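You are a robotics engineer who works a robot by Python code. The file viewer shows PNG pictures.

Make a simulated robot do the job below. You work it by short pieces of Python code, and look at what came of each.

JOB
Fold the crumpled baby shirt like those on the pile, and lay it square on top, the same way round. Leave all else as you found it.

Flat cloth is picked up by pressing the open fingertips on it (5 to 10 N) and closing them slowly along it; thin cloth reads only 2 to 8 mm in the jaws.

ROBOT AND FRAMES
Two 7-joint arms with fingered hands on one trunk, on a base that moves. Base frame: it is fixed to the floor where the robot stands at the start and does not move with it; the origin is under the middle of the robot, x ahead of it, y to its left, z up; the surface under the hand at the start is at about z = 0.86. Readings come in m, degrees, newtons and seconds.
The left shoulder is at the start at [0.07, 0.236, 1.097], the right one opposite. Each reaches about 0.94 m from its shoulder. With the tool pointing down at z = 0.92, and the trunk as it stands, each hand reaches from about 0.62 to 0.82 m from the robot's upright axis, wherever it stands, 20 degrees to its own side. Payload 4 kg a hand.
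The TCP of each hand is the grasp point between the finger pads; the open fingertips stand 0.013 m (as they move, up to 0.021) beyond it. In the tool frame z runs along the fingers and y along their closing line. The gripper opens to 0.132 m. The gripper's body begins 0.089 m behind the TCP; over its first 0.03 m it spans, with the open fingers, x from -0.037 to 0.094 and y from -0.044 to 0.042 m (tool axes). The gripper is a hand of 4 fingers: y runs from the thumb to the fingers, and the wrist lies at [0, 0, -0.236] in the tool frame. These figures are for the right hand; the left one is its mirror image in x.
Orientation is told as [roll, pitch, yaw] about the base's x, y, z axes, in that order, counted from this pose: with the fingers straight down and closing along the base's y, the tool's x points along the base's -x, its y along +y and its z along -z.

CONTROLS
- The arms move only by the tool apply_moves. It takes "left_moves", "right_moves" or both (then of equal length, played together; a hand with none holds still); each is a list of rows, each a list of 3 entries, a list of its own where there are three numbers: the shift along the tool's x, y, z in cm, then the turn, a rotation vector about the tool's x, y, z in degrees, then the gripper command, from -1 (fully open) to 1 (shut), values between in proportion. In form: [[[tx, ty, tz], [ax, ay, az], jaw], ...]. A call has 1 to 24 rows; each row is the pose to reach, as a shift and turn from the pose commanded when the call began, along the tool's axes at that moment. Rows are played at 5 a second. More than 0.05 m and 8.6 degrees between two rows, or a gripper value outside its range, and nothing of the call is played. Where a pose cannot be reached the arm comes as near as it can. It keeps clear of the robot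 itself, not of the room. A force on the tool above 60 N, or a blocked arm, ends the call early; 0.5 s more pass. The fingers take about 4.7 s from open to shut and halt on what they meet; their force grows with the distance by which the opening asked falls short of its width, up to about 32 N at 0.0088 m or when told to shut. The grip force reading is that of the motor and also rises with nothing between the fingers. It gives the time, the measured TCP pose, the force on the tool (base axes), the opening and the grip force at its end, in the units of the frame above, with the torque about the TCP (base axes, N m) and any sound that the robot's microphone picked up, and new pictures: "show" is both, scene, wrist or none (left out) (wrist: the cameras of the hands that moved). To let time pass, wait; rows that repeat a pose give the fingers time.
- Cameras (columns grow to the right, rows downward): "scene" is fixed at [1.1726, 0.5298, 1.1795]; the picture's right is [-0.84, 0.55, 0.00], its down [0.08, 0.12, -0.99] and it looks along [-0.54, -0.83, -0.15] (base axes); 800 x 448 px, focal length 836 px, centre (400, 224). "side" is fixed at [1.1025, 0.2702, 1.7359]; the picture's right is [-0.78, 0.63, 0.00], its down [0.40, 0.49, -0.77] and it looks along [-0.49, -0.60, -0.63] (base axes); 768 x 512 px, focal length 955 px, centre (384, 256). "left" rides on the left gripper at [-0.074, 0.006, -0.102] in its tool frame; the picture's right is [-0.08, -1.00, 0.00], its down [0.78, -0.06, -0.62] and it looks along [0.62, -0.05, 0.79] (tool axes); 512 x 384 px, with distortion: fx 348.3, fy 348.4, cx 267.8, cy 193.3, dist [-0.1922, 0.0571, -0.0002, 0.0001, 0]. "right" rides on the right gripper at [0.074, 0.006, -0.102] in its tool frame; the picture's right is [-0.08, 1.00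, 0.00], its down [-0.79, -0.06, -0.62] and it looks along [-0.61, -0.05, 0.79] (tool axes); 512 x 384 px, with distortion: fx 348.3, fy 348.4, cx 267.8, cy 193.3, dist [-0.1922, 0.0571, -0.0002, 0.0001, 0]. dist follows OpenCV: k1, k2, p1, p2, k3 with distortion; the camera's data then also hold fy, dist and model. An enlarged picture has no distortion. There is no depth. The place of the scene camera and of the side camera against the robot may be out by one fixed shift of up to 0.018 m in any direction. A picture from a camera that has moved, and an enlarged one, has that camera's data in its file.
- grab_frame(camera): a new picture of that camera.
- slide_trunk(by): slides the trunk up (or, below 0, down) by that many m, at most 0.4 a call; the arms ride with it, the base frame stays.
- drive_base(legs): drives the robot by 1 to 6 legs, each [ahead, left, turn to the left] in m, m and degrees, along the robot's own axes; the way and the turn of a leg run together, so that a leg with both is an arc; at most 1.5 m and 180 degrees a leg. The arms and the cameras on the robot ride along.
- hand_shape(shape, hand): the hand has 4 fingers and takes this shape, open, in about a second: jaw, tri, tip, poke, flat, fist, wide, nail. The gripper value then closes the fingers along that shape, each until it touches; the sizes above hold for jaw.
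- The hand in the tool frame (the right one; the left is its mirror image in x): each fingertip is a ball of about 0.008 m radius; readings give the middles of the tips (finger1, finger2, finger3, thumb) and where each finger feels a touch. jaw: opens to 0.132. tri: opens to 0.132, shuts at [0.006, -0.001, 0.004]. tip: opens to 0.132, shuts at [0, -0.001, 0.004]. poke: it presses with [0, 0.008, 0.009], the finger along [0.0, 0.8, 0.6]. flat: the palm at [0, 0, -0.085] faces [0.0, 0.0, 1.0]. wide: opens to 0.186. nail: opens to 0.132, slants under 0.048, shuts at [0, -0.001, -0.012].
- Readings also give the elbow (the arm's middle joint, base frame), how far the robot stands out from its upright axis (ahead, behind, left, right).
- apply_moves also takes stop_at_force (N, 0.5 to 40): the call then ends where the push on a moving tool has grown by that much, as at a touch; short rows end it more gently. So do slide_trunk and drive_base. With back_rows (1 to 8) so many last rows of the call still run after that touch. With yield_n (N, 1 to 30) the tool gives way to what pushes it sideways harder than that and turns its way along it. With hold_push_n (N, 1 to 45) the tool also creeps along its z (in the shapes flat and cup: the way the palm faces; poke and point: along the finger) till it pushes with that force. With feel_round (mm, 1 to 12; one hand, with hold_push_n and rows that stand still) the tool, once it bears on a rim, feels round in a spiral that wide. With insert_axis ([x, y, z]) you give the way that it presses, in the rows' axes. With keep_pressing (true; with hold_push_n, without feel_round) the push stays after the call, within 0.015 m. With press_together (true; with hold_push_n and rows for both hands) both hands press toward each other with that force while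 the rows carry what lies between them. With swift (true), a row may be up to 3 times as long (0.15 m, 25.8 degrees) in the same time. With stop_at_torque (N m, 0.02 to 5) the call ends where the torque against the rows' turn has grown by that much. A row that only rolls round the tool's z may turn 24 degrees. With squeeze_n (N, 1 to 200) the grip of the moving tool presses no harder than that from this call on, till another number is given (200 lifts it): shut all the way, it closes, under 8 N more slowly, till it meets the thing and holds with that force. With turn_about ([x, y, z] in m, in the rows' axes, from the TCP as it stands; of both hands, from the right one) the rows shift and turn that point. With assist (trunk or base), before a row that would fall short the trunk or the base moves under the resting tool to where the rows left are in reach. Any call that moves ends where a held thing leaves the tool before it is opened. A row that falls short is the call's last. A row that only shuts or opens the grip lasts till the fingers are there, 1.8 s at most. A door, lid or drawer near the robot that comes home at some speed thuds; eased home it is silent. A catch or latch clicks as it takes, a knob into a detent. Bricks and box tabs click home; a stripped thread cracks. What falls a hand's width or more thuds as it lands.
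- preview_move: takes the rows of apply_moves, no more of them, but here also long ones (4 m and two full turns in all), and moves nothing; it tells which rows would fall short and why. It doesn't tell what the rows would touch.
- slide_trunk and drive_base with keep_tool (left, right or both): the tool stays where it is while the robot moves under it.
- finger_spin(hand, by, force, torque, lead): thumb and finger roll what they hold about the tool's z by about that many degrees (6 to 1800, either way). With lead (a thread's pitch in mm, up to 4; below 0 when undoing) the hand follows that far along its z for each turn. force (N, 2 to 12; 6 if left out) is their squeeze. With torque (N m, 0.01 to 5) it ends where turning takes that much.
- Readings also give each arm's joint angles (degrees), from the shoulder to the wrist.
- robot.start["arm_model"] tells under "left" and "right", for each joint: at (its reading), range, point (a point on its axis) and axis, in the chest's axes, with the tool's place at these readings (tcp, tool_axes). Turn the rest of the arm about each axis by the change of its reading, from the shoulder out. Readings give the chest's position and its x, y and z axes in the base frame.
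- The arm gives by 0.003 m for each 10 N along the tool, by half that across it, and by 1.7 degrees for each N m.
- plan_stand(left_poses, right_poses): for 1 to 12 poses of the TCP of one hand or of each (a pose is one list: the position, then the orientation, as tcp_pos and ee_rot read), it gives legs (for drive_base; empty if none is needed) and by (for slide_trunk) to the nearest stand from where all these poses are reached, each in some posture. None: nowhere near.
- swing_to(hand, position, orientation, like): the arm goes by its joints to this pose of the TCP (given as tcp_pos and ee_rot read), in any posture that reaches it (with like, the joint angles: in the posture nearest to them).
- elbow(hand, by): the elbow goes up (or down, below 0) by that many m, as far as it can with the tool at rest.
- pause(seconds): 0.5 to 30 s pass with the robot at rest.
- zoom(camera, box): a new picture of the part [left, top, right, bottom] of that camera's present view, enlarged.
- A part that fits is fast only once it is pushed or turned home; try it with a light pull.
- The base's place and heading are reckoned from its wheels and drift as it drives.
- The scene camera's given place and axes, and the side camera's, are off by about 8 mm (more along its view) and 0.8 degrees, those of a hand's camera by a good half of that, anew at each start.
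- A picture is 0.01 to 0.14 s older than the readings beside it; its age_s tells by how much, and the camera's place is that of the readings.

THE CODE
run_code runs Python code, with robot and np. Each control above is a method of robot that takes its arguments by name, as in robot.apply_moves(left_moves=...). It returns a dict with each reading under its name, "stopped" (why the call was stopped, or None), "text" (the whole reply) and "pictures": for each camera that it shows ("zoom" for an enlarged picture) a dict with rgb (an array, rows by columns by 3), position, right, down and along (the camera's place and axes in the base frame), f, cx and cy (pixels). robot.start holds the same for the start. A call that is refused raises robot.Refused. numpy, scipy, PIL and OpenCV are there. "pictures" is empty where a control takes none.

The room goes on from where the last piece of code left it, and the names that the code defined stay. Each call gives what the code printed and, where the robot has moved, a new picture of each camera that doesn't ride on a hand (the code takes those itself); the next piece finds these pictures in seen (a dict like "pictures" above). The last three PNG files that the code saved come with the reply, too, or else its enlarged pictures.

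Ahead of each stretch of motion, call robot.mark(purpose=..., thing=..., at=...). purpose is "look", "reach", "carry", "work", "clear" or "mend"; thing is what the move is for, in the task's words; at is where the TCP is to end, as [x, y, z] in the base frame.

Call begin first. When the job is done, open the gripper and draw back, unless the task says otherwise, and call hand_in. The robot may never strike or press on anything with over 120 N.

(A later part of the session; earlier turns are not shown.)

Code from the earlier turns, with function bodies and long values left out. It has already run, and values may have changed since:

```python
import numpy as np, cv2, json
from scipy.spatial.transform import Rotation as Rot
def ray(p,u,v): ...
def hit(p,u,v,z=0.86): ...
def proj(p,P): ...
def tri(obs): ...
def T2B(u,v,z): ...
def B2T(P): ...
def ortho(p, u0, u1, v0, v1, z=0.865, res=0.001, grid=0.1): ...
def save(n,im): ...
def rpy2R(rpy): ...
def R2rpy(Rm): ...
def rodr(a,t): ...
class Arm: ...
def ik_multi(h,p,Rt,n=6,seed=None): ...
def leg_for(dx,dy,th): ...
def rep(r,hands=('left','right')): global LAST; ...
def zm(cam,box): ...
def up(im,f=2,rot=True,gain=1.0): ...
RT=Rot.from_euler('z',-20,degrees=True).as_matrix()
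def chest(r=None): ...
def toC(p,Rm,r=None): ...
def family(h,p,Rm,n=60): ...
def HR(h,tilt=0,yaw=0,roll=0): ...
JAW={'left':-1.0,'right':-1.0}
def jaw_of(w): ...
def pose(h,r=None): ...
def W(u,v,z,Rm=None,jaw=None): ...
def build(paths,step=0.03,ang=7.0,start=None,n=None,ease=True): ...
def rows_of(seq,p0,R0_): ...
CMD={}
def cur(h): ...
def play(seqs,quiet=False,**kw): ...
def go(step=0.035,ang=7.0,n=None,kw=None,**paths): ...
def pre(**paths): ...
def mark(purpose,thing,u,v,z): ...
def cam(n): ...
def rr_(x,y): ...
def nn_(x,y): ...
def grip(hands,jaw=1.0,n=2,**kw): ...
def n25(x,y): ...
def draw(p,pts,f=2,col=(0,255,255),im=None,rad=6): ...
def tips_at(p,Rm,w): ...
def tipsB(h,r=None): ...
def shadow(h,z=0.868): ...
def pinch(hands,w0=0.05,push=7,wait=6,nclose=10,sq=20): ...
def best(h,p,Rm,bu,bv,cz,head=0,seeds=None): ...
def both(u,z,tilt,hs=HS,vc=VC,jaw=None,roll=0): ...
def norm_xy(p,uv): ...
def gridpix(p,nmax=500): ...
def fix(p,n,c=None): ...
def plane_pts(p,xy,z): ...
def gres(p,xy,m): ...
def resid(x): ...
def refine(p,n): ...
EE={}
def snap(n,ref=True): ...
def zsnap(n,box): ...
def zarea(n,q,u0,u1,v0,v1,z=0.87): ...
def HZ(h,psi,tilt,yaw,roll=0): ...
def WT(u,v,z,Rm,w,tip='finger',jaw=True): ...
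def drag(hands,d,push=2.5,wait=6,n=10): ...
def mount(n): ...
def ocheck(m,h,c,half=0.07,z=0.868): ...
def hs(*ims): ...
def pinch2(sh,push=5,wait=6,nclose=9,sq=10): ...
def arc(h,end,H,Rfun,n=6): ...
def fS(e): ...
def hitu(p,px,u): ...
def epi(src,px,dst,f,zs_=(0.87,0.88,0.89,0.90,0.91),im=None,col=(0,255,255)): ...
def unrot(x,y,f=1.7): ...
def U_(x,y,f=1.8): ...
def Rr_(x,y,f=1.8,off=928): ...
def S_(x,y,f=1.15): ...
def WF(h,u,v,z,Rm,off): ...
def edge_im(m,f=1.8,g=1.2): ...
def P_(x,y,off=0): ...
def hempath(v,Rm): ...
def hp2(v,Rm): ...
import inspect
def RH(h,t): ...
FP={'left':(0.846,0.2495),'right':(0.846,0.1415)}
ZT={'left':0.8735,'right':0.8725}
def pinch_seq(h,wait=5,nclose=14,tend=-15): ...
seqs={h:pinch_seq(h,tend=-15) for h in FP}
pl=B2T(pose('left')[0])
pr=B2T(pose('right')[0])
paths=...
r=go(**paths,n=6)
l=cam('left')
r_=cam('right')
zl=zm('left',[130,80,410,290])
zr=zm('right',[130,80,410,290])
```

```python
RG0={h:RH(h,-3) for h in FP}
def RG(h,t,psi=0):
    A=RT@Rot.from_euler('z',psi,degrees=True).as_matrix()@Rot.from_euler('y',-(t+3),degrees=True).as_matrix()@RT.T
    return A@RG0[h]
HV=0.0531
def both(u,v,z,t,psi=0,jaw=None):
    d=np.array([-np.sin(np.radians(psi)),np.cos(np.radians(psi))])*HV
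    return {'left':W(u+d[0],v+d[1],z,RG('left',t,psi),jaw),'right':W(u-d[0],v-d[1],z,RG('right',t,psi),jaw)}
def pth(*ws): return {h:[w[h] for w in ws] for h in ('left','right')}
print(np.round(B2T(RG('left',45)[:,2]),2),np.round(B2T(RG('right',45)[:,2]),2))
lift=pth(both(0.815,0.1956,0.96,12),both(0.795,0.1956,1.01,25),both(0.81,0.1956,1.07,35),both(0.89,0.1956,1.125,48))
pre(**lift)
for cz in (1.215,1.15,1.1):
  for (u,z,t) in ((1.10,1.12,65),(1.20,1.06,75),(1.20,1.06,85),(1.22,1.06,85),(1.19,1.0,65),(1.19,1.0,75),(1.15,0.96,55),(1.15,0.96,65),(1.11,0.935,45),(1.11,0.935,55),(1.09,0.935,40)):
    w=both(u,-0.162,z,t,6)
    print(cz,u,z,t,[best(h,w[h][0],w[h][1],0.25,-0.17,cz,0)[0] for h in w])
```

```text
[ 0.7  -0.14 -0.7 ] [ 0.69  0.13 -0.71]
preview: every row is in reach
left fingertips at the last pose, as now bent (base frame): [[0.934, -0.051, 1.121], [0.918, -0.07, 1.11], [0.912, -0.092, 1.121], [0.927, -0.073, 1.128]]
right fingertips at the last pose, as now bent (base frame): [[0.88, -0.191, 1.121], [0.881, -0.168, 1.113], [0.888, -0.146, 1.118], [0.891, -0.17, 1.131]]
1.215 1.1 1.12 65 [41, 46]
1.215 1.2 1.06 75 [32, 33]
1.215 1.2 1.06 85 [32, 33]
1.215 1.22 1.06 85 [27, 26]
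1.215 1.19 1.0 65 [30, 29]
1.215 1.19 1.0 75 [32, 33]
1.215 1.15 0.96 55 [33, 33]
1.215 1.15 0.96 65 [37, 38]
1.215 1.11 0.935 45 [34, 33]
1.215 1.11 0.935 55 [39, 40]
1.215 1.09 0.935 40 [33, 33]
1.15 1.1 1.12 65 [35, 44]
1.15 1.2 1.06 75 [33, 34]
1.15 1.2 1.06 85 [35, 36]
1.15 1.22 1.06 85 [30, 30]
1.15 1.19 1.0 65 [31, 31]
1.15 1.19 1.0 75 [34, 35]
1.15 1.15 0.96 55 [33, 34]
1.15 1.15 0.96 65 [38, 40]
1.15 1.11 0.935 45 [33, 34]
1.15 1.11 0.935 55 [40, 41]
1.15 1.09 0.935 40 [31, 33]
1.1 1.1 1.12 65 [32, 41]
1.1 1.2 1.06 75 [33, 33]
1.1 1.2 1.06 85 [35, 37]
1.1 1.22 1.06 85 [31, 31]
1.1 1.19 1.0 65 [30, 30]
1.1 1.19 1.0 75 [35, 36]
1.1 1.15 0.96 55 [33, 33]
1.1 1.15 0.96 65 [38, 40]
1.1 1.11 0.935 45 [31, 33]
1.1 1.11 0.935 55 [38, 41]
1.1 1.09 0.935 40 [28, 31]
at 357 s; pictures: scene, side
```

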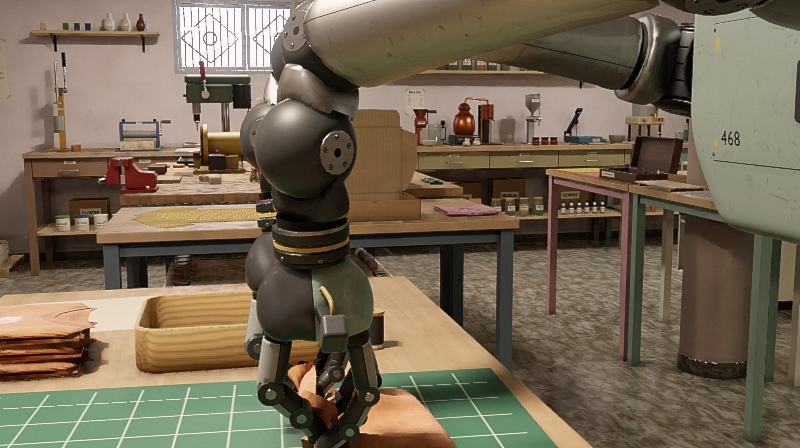

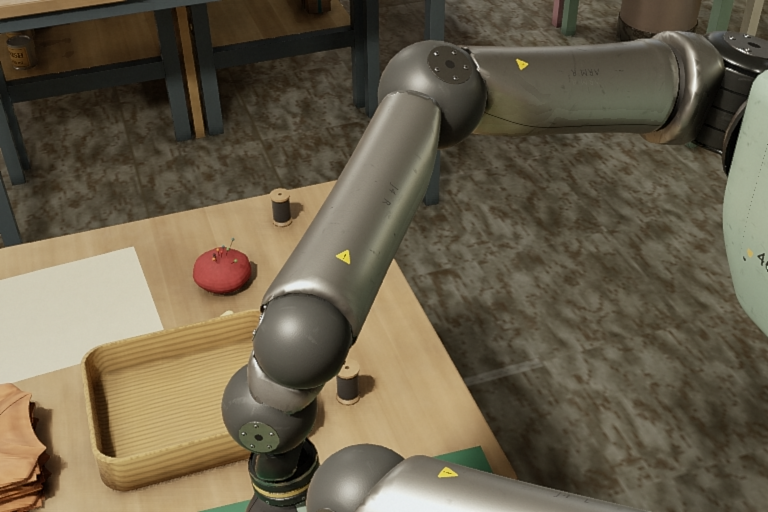

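```python
mark('carry','folded baby shirt',0.80,0.196,0.995)
r=go(**pth(both(0.822,0.1956,0.95,9),both(0.80,0.1956,0.995,20)),n=9)
l=cam('left');r_=cam('right')
save('b.png',hs(up(l['rgb'],1.6,gain=1.1),up(r_['rgb'],1.6,gain=1.1)))
save('c.png',zm('scene',[200,250,550,448])['rgb'])
```

```text
t 360.1 stopped None base [0.2674, 0.0607, -20.6] chest z 1.2155
  left uvz [0.8015 0.2494 0.9953] rpyT [-20.1   6.7  85.1] F [0.3, -0.9, 0.1] open 0.0012 gf 14.3 q [ 112.   35. -104.  113.  -70.   -2.  -15.]
  right uvz [0.8001 0.1428 0.9948] rpyT [-19.9  -4.8  98.7] F [-0.2, 0.7, -0.2] open 0.003 gf 14.2 q [ 114.   17. -106.  104.  -67.    1.  -11.]
  >> ["left joints allow a turn about the tool's z of: [160.0, -190.0]", "right joints allow a turn about the tool's z of: [190.0, -180.0]"]
at 360 s; pictures: scene, side, b.png, c.png
```

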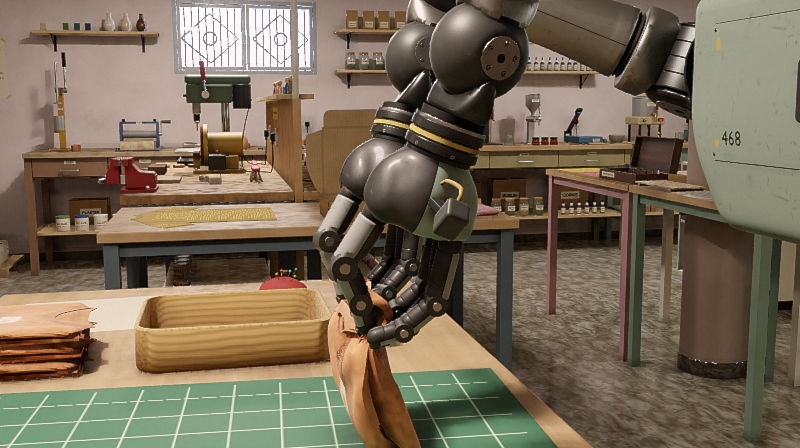

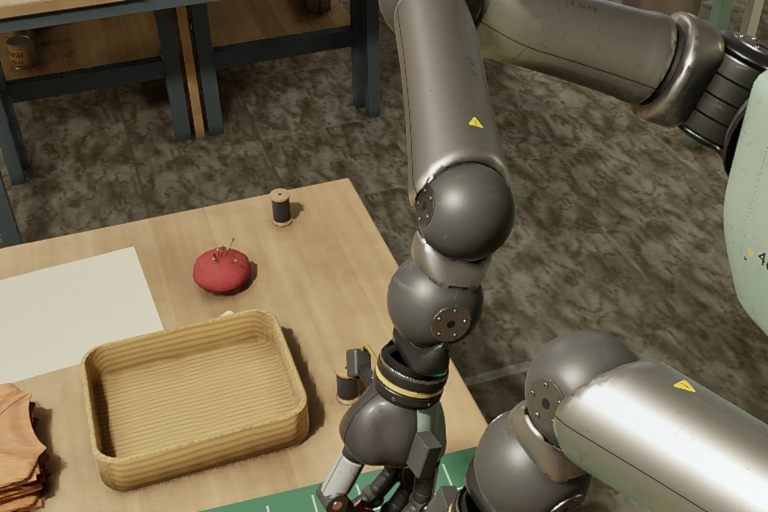

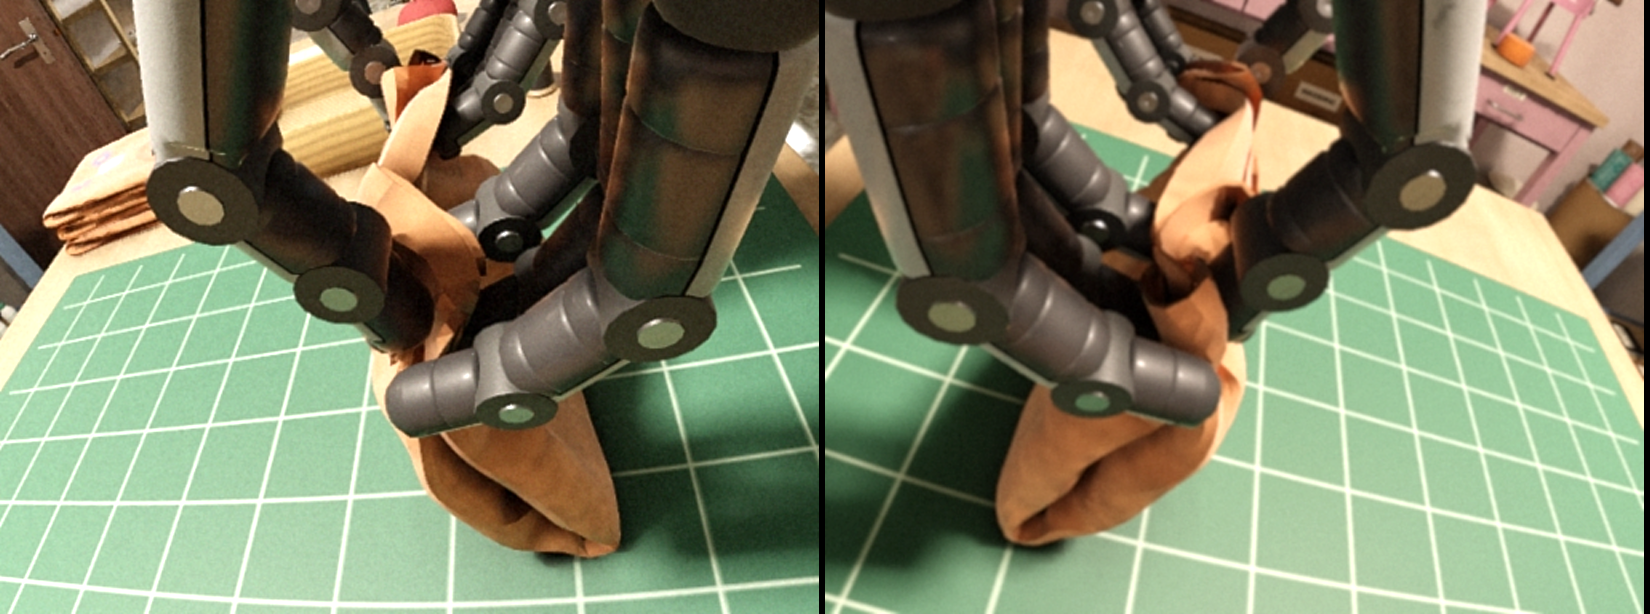

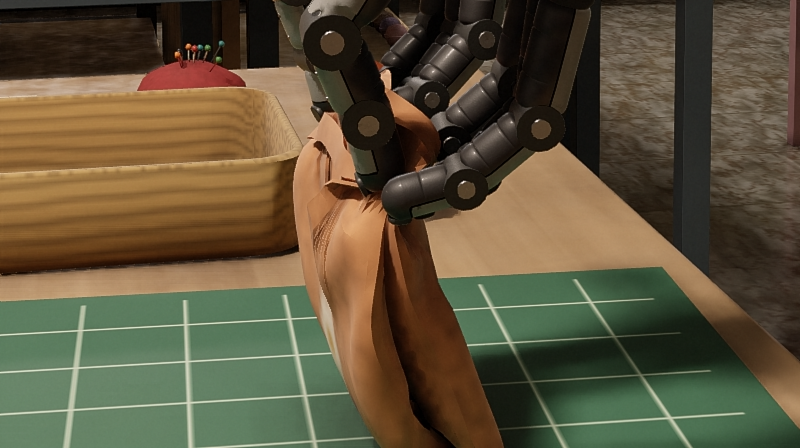

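```python
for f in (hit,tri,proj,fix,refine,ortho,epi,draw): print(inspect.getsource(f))
sd=mount('side');sc=mount('scene')
for px in ((693,146),(660,45),(432,203),(345,180)):
    print(px,B2T(hit(sd,px,0.0 if px!=(345,180) else 0.861)))
print(EE)
```

```text
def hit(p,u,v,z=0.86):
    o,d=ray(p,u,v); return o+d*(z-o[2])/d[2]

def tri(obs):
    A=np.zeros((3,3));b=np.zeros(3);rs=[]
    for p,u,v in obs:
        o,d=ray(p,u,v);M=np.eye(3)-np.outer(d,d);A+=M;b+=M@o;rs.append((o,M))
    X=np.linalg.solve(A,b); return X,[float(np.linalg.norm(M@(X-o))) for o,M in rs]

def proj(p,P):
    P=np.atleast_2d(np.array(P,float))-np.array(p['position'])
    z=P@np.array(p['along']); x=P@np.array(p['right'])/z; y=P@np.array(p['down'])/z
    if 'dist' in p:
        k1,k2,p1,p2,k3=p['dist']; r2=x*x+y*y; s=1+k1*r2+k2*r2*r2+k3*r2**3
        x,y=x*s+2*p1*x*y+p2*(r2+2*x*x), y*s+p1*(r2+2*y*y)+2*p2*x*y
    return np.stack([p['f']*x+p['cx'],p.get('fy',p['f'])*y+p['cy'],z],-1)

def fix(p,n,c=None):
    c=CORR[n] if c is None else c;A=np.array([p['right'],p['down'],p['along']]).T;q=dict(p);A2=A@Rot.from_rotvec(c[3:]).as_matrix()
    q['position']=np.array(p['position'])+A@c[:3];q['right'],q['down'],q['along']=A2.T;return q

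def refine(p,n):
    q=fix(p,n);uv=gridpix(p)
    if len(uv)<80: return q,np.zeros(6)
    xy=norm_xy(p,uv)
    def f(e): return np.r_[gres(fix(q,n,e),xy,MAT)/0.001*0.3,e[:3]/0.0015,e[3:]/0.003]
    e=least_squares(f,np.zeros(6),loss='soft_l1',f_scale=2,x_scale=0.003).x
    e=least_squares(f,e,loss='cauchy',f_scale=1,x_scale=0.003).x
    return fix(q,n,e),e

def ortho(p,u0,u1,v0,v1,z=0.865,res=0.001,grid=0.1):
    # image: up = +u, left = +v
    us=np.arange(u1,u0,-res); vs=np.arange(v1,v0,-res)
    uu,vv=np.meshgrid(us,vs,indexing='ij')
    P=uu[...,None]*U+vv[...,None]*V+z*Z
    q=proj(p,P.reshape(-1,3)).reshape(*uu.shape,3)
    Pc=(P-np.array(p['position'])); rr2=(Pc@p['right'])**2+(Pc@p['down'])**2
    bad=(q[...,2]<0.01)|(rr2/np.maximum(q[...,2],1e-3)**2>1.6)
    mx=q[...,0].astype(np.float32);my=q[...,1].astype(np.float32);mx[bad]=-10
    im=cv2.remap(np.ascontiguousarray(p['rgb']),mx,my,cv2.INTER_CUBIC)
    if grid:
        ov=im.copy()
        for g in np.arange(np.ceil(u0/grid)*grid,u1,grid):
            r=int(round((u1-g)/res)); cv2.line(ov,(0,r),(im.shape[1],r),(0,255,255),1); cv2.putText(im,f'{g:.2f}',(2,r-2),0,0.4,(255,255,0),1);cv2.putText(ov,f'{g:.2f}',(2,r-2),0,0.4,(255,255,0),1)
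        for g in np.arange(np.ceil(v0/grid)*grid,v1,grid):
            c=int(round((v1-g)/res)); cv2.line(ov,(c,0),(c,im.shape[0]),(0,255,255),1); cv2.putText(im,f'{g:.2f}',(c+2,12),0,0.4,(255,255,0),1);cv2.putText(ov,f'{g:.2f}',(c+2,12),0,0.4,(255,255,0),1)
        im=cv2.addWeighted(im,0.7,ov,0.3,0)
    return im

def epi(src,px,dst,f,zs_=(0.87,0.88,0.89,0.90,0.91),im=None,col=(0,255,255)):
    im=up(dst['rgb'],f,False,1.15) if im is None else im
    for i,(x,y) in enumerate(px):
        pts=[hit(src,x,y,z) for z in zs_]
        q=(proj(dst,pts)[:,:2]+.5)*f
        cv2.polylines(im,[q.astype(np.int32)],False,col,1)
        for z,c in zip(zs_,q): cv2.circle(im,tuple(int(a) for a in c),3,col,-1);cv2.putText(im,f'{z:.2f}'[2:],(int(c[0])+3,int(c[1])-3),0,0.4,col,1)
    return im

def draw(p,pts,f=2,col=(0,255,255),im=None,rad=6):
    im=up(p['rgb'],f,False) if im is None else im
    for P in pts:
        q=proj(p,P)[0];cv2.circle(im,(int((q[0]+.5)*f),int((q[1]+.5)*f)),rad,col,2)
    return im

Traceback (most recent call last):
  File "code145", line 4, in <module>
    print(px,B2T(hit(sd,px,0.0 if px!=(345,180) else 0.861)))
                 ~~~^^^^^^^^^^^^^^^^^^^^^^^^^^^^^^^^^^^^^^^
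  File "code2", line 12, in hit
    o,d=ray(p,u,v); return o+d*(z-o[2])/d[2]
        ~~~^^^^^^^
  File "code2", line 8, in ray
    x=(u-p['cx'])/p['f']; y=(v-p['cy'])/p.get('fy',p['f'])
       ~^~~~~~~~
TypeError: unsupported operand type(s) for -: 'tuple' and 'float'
at 360 s; pictures: none, as the robot has not moved
```

```python
for px in ((693,146),(660,45),(432,203),(345,180)):
    print(px,B2T(hit(sd,*px,0.0 if px!=(345,180) else 0.861)))
print(EE)
w=both(0.99,0.18,1.125,52)
pre(**pth(both(0.805,0.1956,1.05,28),both(0.87,0.19,1.11,40),w))
```

```text
(693, 146) [-0.9177 -1.5923  0.    ]
(660, 45) [-1.2074 -2.2673  0.    ]
(432, 203) [ 0.0251 -1.5756 -0.    ]
(345, 180) [ 0.5899 -0.5851  0.861 ]
{'left': array([ 0.0025, -0.0036, -0.0022, -0.0086, -0.0016,  0.0011]), 'right': array([-0.0003, -0.0007, -0.0024, -0.0003, -0.0002, -0.0009]), 'side': array([-0.0002,  0.0004,  0.0005, -0.0084, -0.0057, -0.0014]), 'scene': array([0., 0., 0., 0., 0., 0.])}
preview: every row is in reach
left fingertips at the last pose, as now bent (base frame): [[1.021, -0.101, 1.121], [1.006, -0.12, 1.11], [0.999, -0.142, 1.122], [1.013, -0.123, 1.128]]
right fingertips at the last pose, as now bent (base frame): [[0.97, -0.241, 1.121], [0.97, -0.218, 1.112], [0.976, -0.196, 1.12], [0.98, -0.22, 1.13]]
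at 360 s; pictures: scene, side
```

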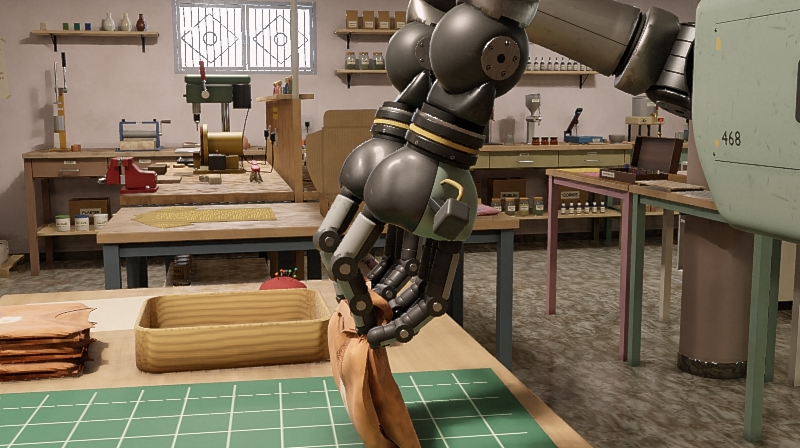

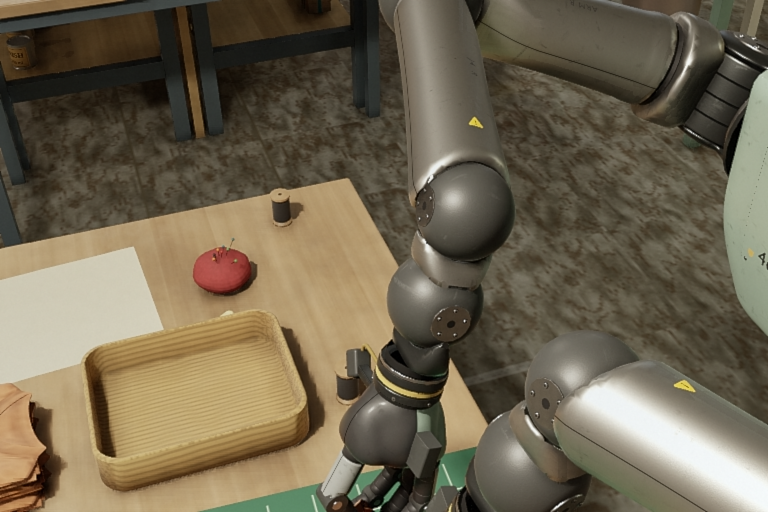

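```python
mark('carry','folded baby shirt',0.99,0.17,1.115)
r=go(**pth(both(0.805,0.1956,1.045,27),both(0.87,0.19,1.10,38),both(0.99,0.17,1.115,50)),n=15)
L1=mount('left');R1=mount('right');S1=mount('scene');D1=mount('side')
save('b.png',hs(up(L1['rgb'],1.6,gain=1.1),up(R1['rgb'],1.6,gain=1.1)))
print(proj(L1,[T2B(1.075,-0.126,0.91),T2B(1.255,-0.08,0.91)]))
save('c.png',zm('scene',[0,130,400,400])['rgb'])
```

```text
t 364.2 stopped None base [0.2674, 0.0607, -20.6] chest z 1.2159
  left uvz [0.9902 0.2216 1.1144] rpyT [-50.    3.1  82.3] F [0.4, -0.5, 0.5] open 0.0006 gf 13.6 q [ 114.   27. -106.   91.  -56.  -20.  -33.]
  right uvz [0.9899 0.1175 1.116 ] rpyT [-49.6   0.  100.1] F [-0.3, 0.6, -0.7] open 0.0009 gf 14.2 q [ 117.   17. -110.   86.  -54.  -16.  -31.]
  >> ["left joints allow a turn about the tool's z of: [160.0, -230.0]", "right joints allow a turn about the tool's z of: [230.0, -160.0]"]
[[189.7678 259.369    0.5147]
 [269.2567 177.3022   0.5805]]
at 365 s; pictures: scene, side, b.png, c.png
```

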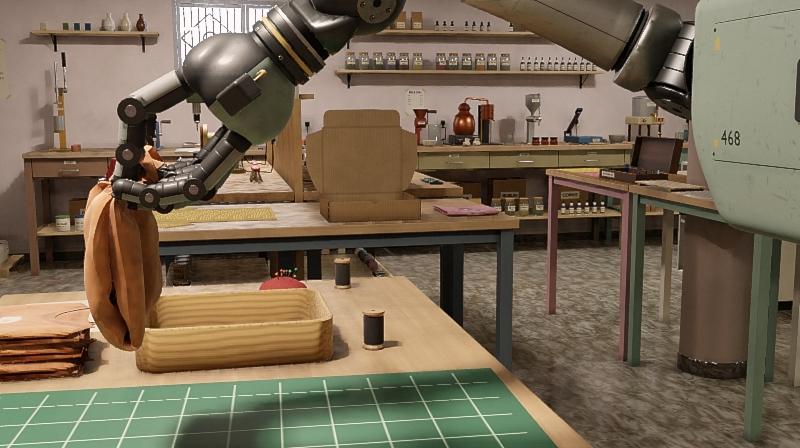

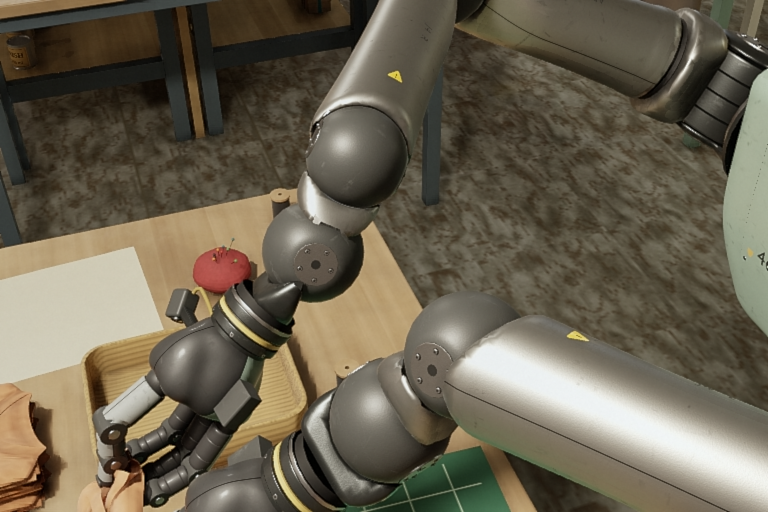

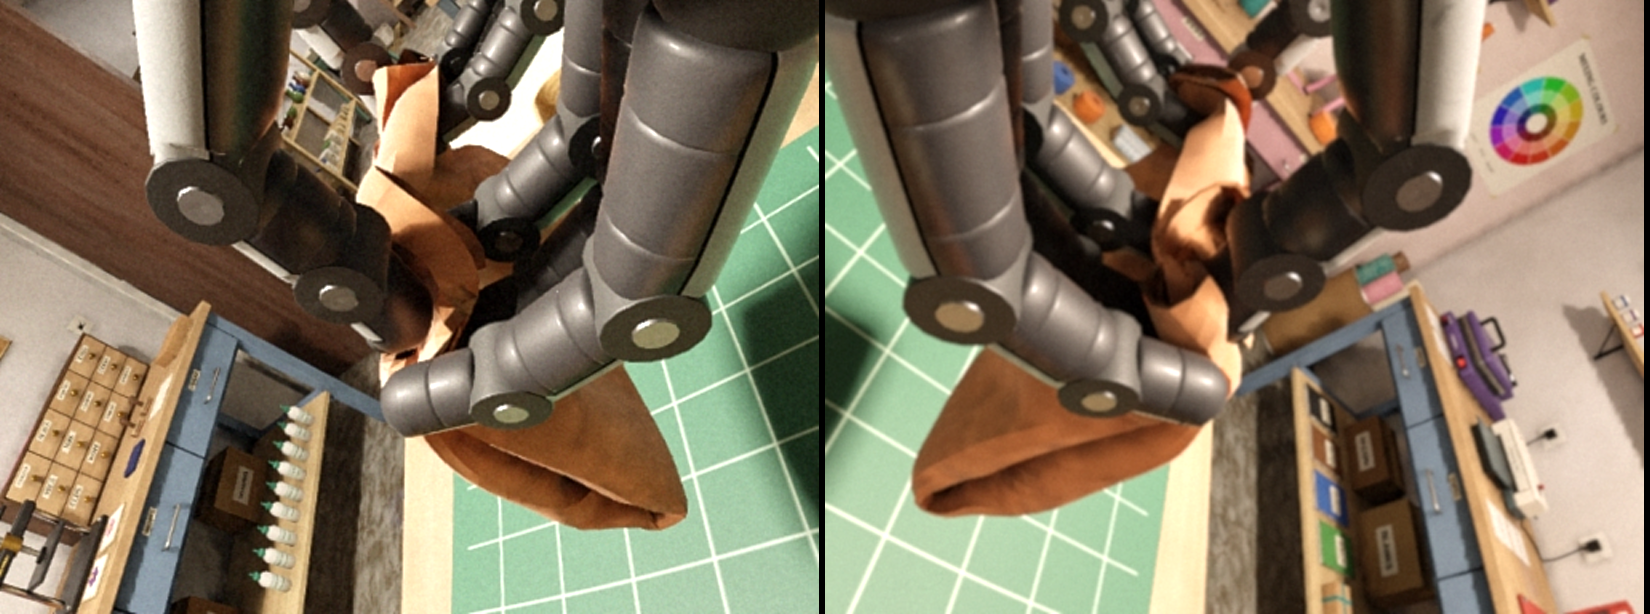

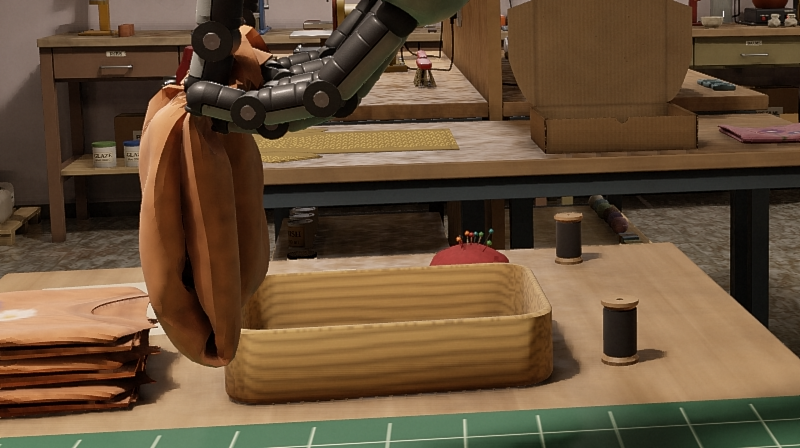

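```python
print(B2T(hit(S1,126,350,0.975)),B2T(hit(S1,126,350,0.97)),B2T(hit(S1,126,350,0.98)))
mark('carry','folded baby shirt',0.995,-0.155,1.115)
r=robot.drive_base(legs=[[0.008,-0.325,0]]);rep(r);CMD.clear()
print([l for l in r['text'].split('\n') if not l.startswith(('t:','left_','right_'))])
L2_=mount('left');R2_=mount('right');S2=mount('scene');D2=mount('side')
save('b.png',hs(up(L2_['rgb'],1.6,gain=1.1),up(R2_['rgb'],1.6,gain=1.1)))
save('c.png',zm('scene',[0,130,400,400])['rgb'])
```

```text
[1.0002 0.2146 0.975 ] [1.0022 0.197  0.97  ] [0.9982 0.2322 0.98  ]
t 367.4 stopped None base [0.1616, -0.2533, -20.7] chest z 1.2161
  left uvz [ 0.9936 -0.1012  1.1144] rpyT [-50.    3.2  82.3] F [0.6, -0.6, 0.7] open 0.0006 gf 14.7 q [ 114.   27. -106.   91.  -56.  -20.  -33.]
  right uvz [ 0.9931 -0.2055  1.116 ] rpyT [-49.5   0.1 100.2] F [0.1, 0.2, -0.2] open 0.0009 gf 14.4 q [ 117.   17. -110.   86.  -54.  -16.  -31.]
['trunk travel left (down, up): [-0.696, 0.244]', 'robot x, y, heading: [0.1616, -0.2533, -20.7]', 'stands out: [0.78, 0.29, 0.45, 0.39]', 'chest position: [0.1684, -0.2479, 1.2161]', 'chest axes: [[0.9359, -0.3522, -0.0046], [0.3522, 0.9359, -0.0023], [0.0051, 0.0005, 1.0]]']
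at 368 s; pictures: scene, side, b.png, c.png
```

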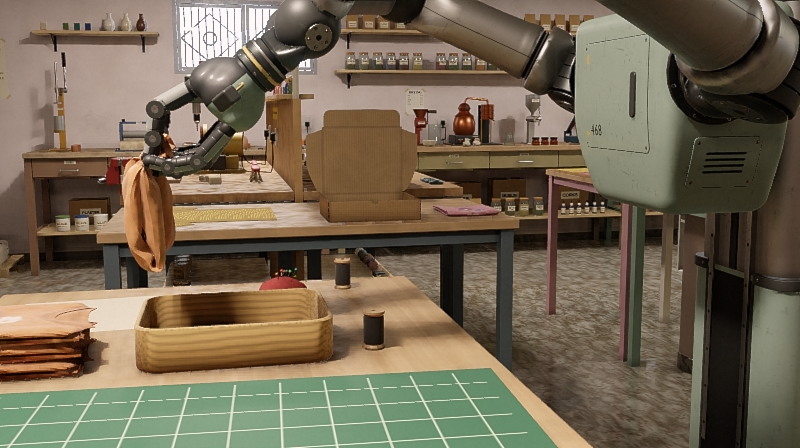

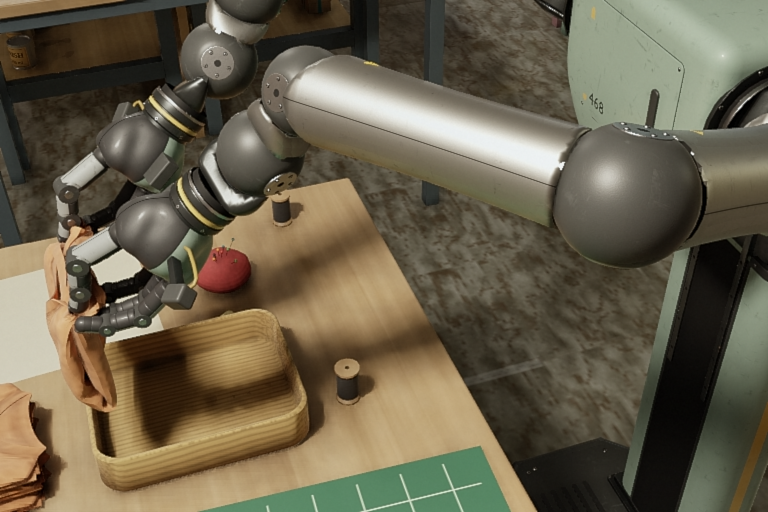

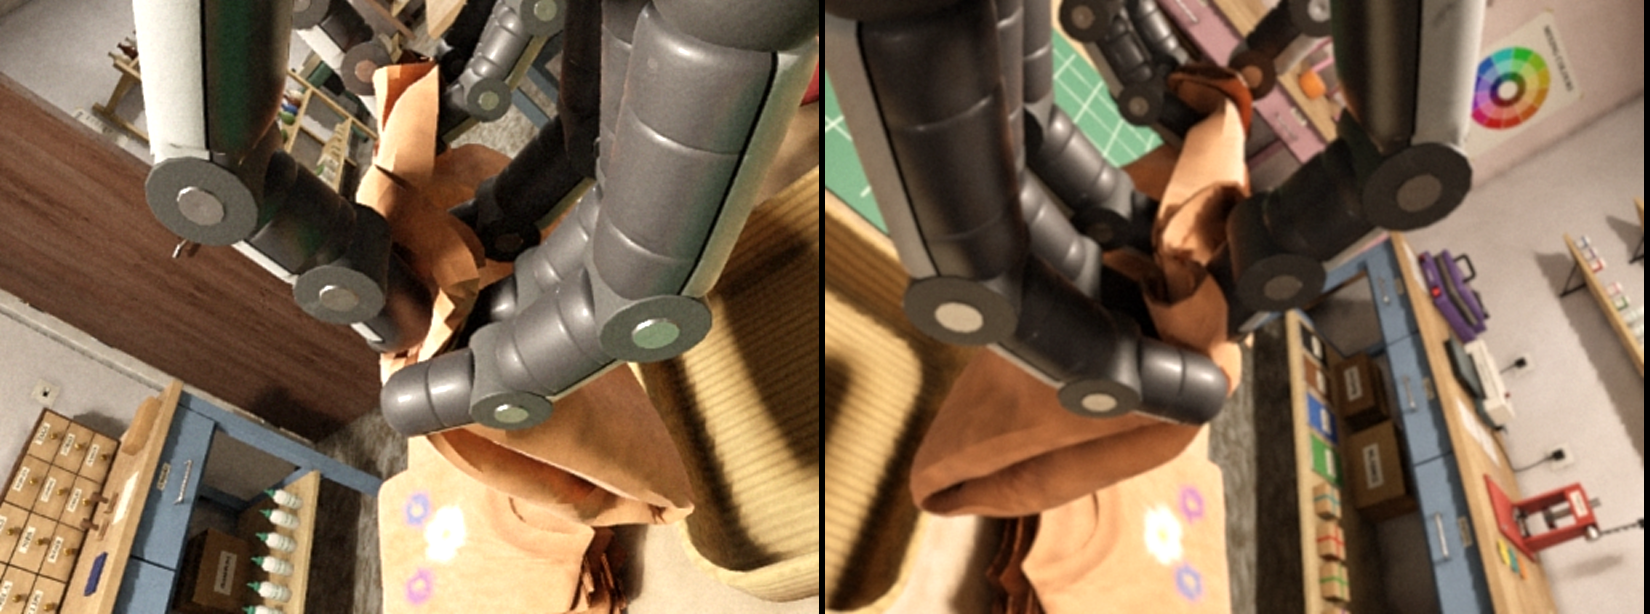

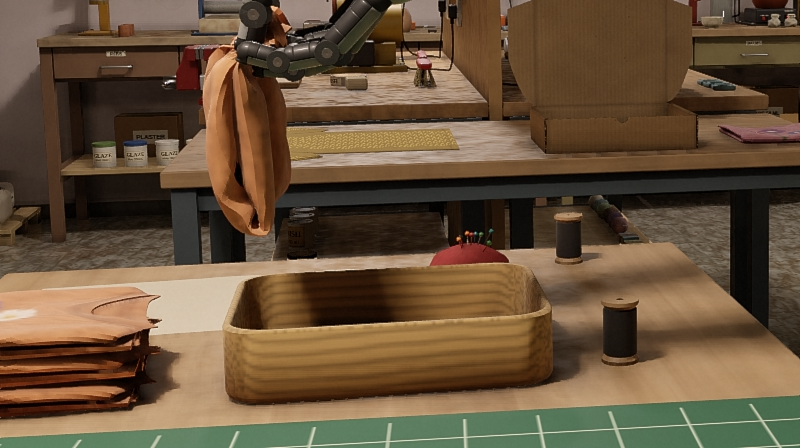

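```python
zl=fix(zm('left',[90,0,300,157]),'left');zr=fix(zm('right',[250,0,460,157]),'right')
save('a.png',hs(up(zl['rgb'],1.6,False),up(zr['rgb'],1.6,False)))
# flowers in the full pictures (shown rotated and scaled by 1.6)
def un(x,y,off=0): return (511-((x-off+0.5)/1.6-0.5),383-((y+0.5)/1.6-0.5))
for nm,a,b in (('white',(447,533),(1162,535)),('blue',(417,509),(1187,580)),('purple',(418,586),(1190,503))):
    X,e=tri([(L2_,*un(*a)),(R2_,*un(*b,825))]);print(nm,B2T(X),np.round(e,4))
o1=ortho(L2_,1.02,1.30,-0.28,-0.04,0.915,0.0005,0.05);o2=ortho(R2_,1.02,1.30,-0.28,-0.04,0.915,0.0005,0.05)
save('b.png',hs(o1,o2))
```

```text
white [ 1.1711 -0.1592  0.9223] [0.0015 0.0015]
blue [ 1.195  -0.1831  0.9258] [0.0006 0.0006]
purple [ 1.1935 -0.1285  0.9255] [0.0006 0.0006]
at 368 s; pictures: a.png, b.png
```

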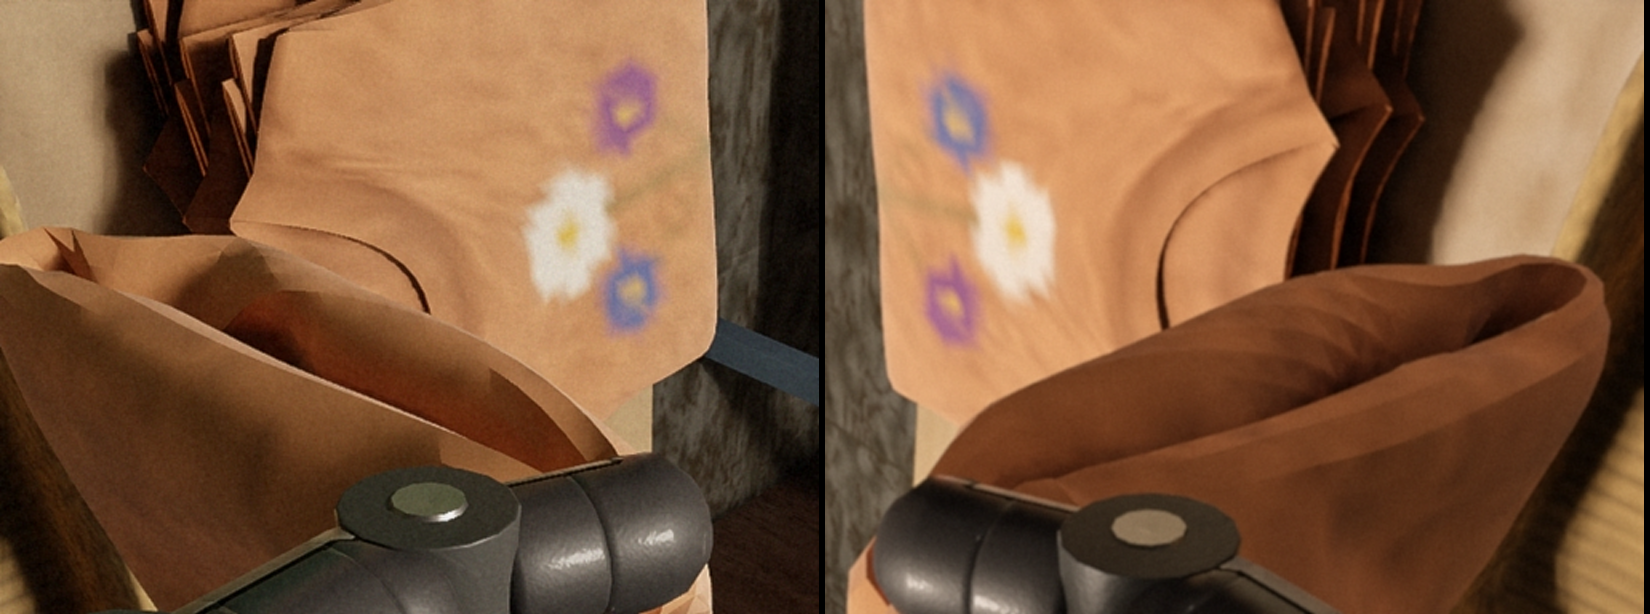

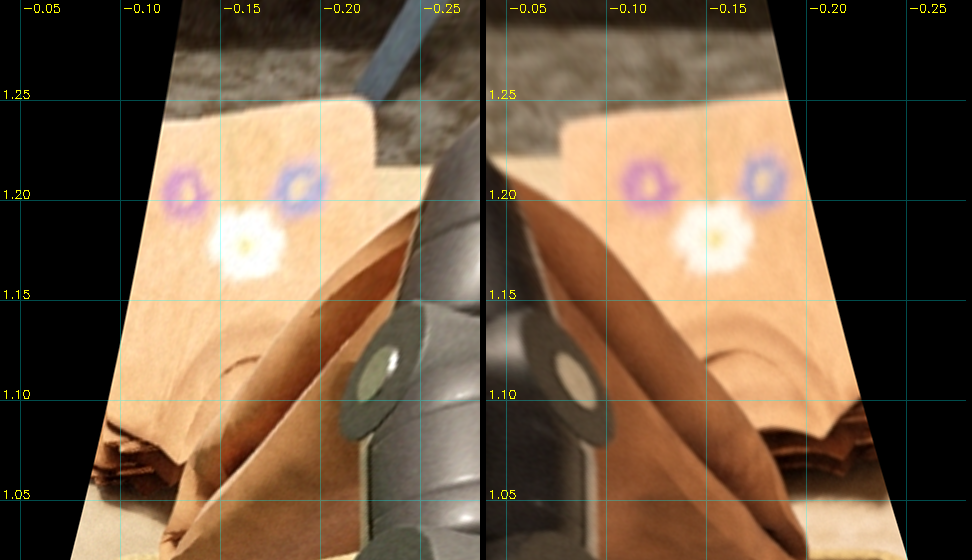

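```python
zs=fix(zm('scene',[0,280,160,390]),'scene');zd=fix(zm('side',[0,370,160,512]),'side')
save('a.png',hs(up(zs['rgb'],1.2,False),up(zd['rgb'],1.2,False)))
print(zs['rgb'].shape,zd['rgb'].shape)
zs2=fix(zm('scene',[100,110,260,280]),'scene');zd2=fix(zm('side',[20,170,220,420]),'side')
T=tipsB('left')+tipsB('right')
save('b.png',hs(draw(zs2,T,1.6,rad=8),draw(zd2,T,1.4,rad=8)))
print(zs2['rgb'].shape,zd2['rgb'].shape)
```

```text
(448, 800, 3) (512, 768, 3)
(448, 800, 3) (512, 768, 3)
at 368 s; pictures: a.png
```

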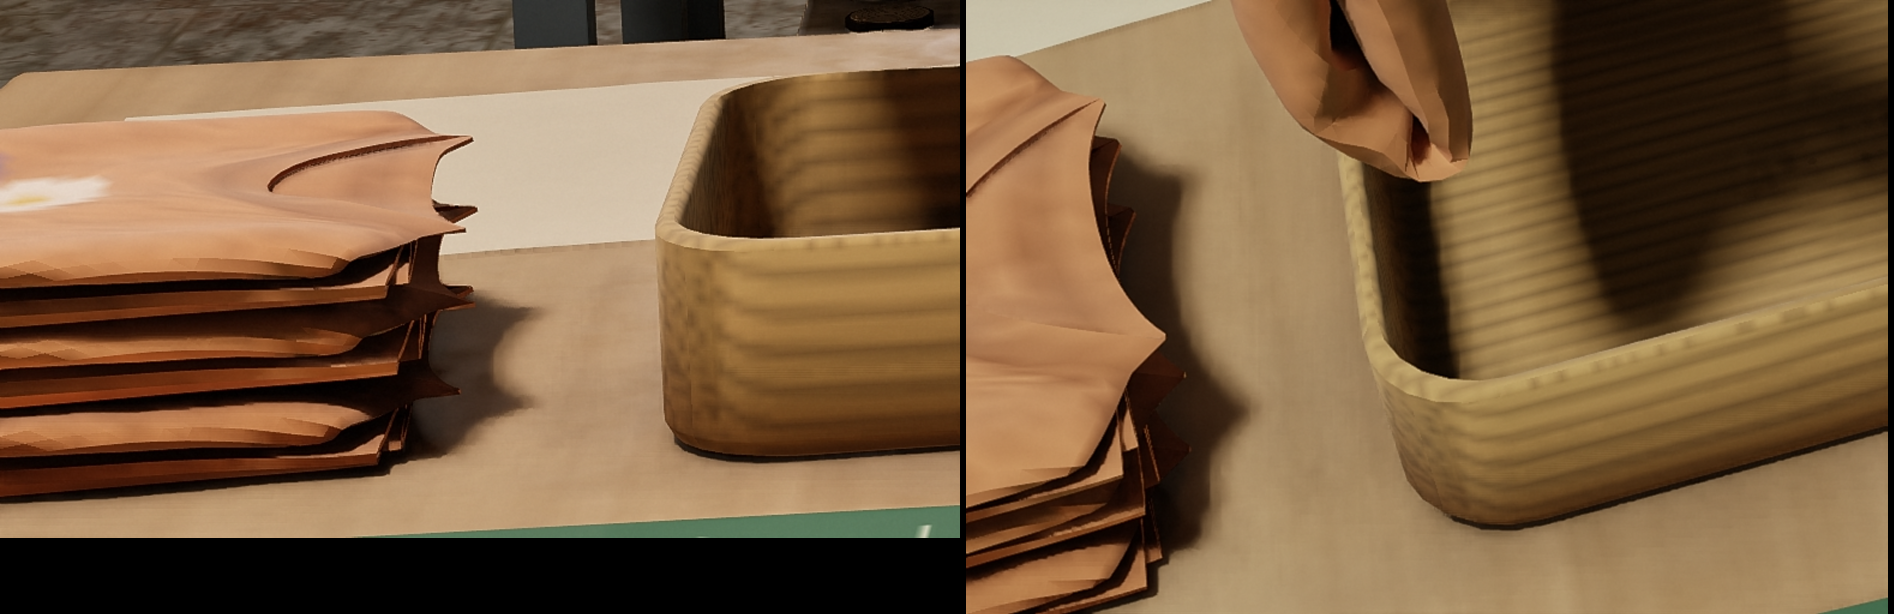

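View b.png

```text
The path b.png is not an absolute path, it should start with `/`. Maybe you meant /b.png?
```

```python
def u_(x,y,f,off=0): return ((x-off+0.5)/f-0.5,(y+0.5)/f-0.5)
NL={'scene':(zs,*u_(466,230,1.2)),'side':(zd,*u_(1165,336,1.2,966)),'left':(zl,*u_(231,221,1.6))}
NR={'scene':(zs,*u_(472,138,1.2)),'side':(zd,*u_(1105,101,1.2,966)),'right':(zr,*u_(1337,147,1.6,825))}
WF_={'scene':(zs,*u_(25,202,1.2)),'left':(zl,*u_(568,234,1.6)),'right':(zr,*u_(1016,233,1.6,825))}
import itertools
for nm,O in (('NL',NL),('NR',NR),('white',WF_)):
    for c in list(itertools.combinations(O,2))+[tuple(O)]:
        X,e=tri([O[k] for k in c]);print(nm,c,B2T(X),np.round(e,4))
print('pile bottom corner',B2T(hit(zs,*u_(380,465,1.2),0.861)),B2T(hit(zd,*u_(1146,591,1.2,966),0.861)))
save('c.png',hs(draw(zs2,T,1.15,rad=8),draw(zd2,T,1.15,rad=8)))
```

```text
NL ('scene', 'side') [ 1.0739 -0.1353  0.9067] [0.0008 0.0008]
NL ('scene', 'left') [ 1.0738 -0.1316  0.9074] [0.0005 0.0005]
NL ('side', 'left') [ 1.0718 -0.1304  0.9112] [0.0007 0.0007]
NL ('scene', 'side', 'left') [ 1.0734 -0.1324  0.9079] [0.001  0.0015 0.001 ]
NR ('scene', 'side') [ 1.0834 -0.2201  0.9103] [0.001 0.001]
NR ('scene', 'right') [ 1.0822 -0.2067  0.9132] [0.0003 0.0003]
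NR ('side', 'right') [ 1.0794 -0.2093  0.92  ] [0.0013 0.0013]
NR ('scene', 'side', 'right') [ 1.0814 -0.2094  0.9157] [0.0031 0.0037 0.002 ]
white ('scene', 'left') [ 1.182  -0.1645  0.912 ] [0.0011 0.0011]
white ('scene', 'right') [ 1.1801 -0.1542  0.915 ] [0.0004 0.0004]
white ('left', 'right') [ 1.1719 -0.1586  0.9221] [0.0008 0.0008]
white ('scene', 'left', 'right') [ 1.1785 -0.158   0.9158] [0.003  0.0042 0.003 ]
pile bottom corner [ 1.091  -0.0931  0.861 ] [ 1.0902 -0.0943  0.861 ]
at 368 s; pictures: c.png
```

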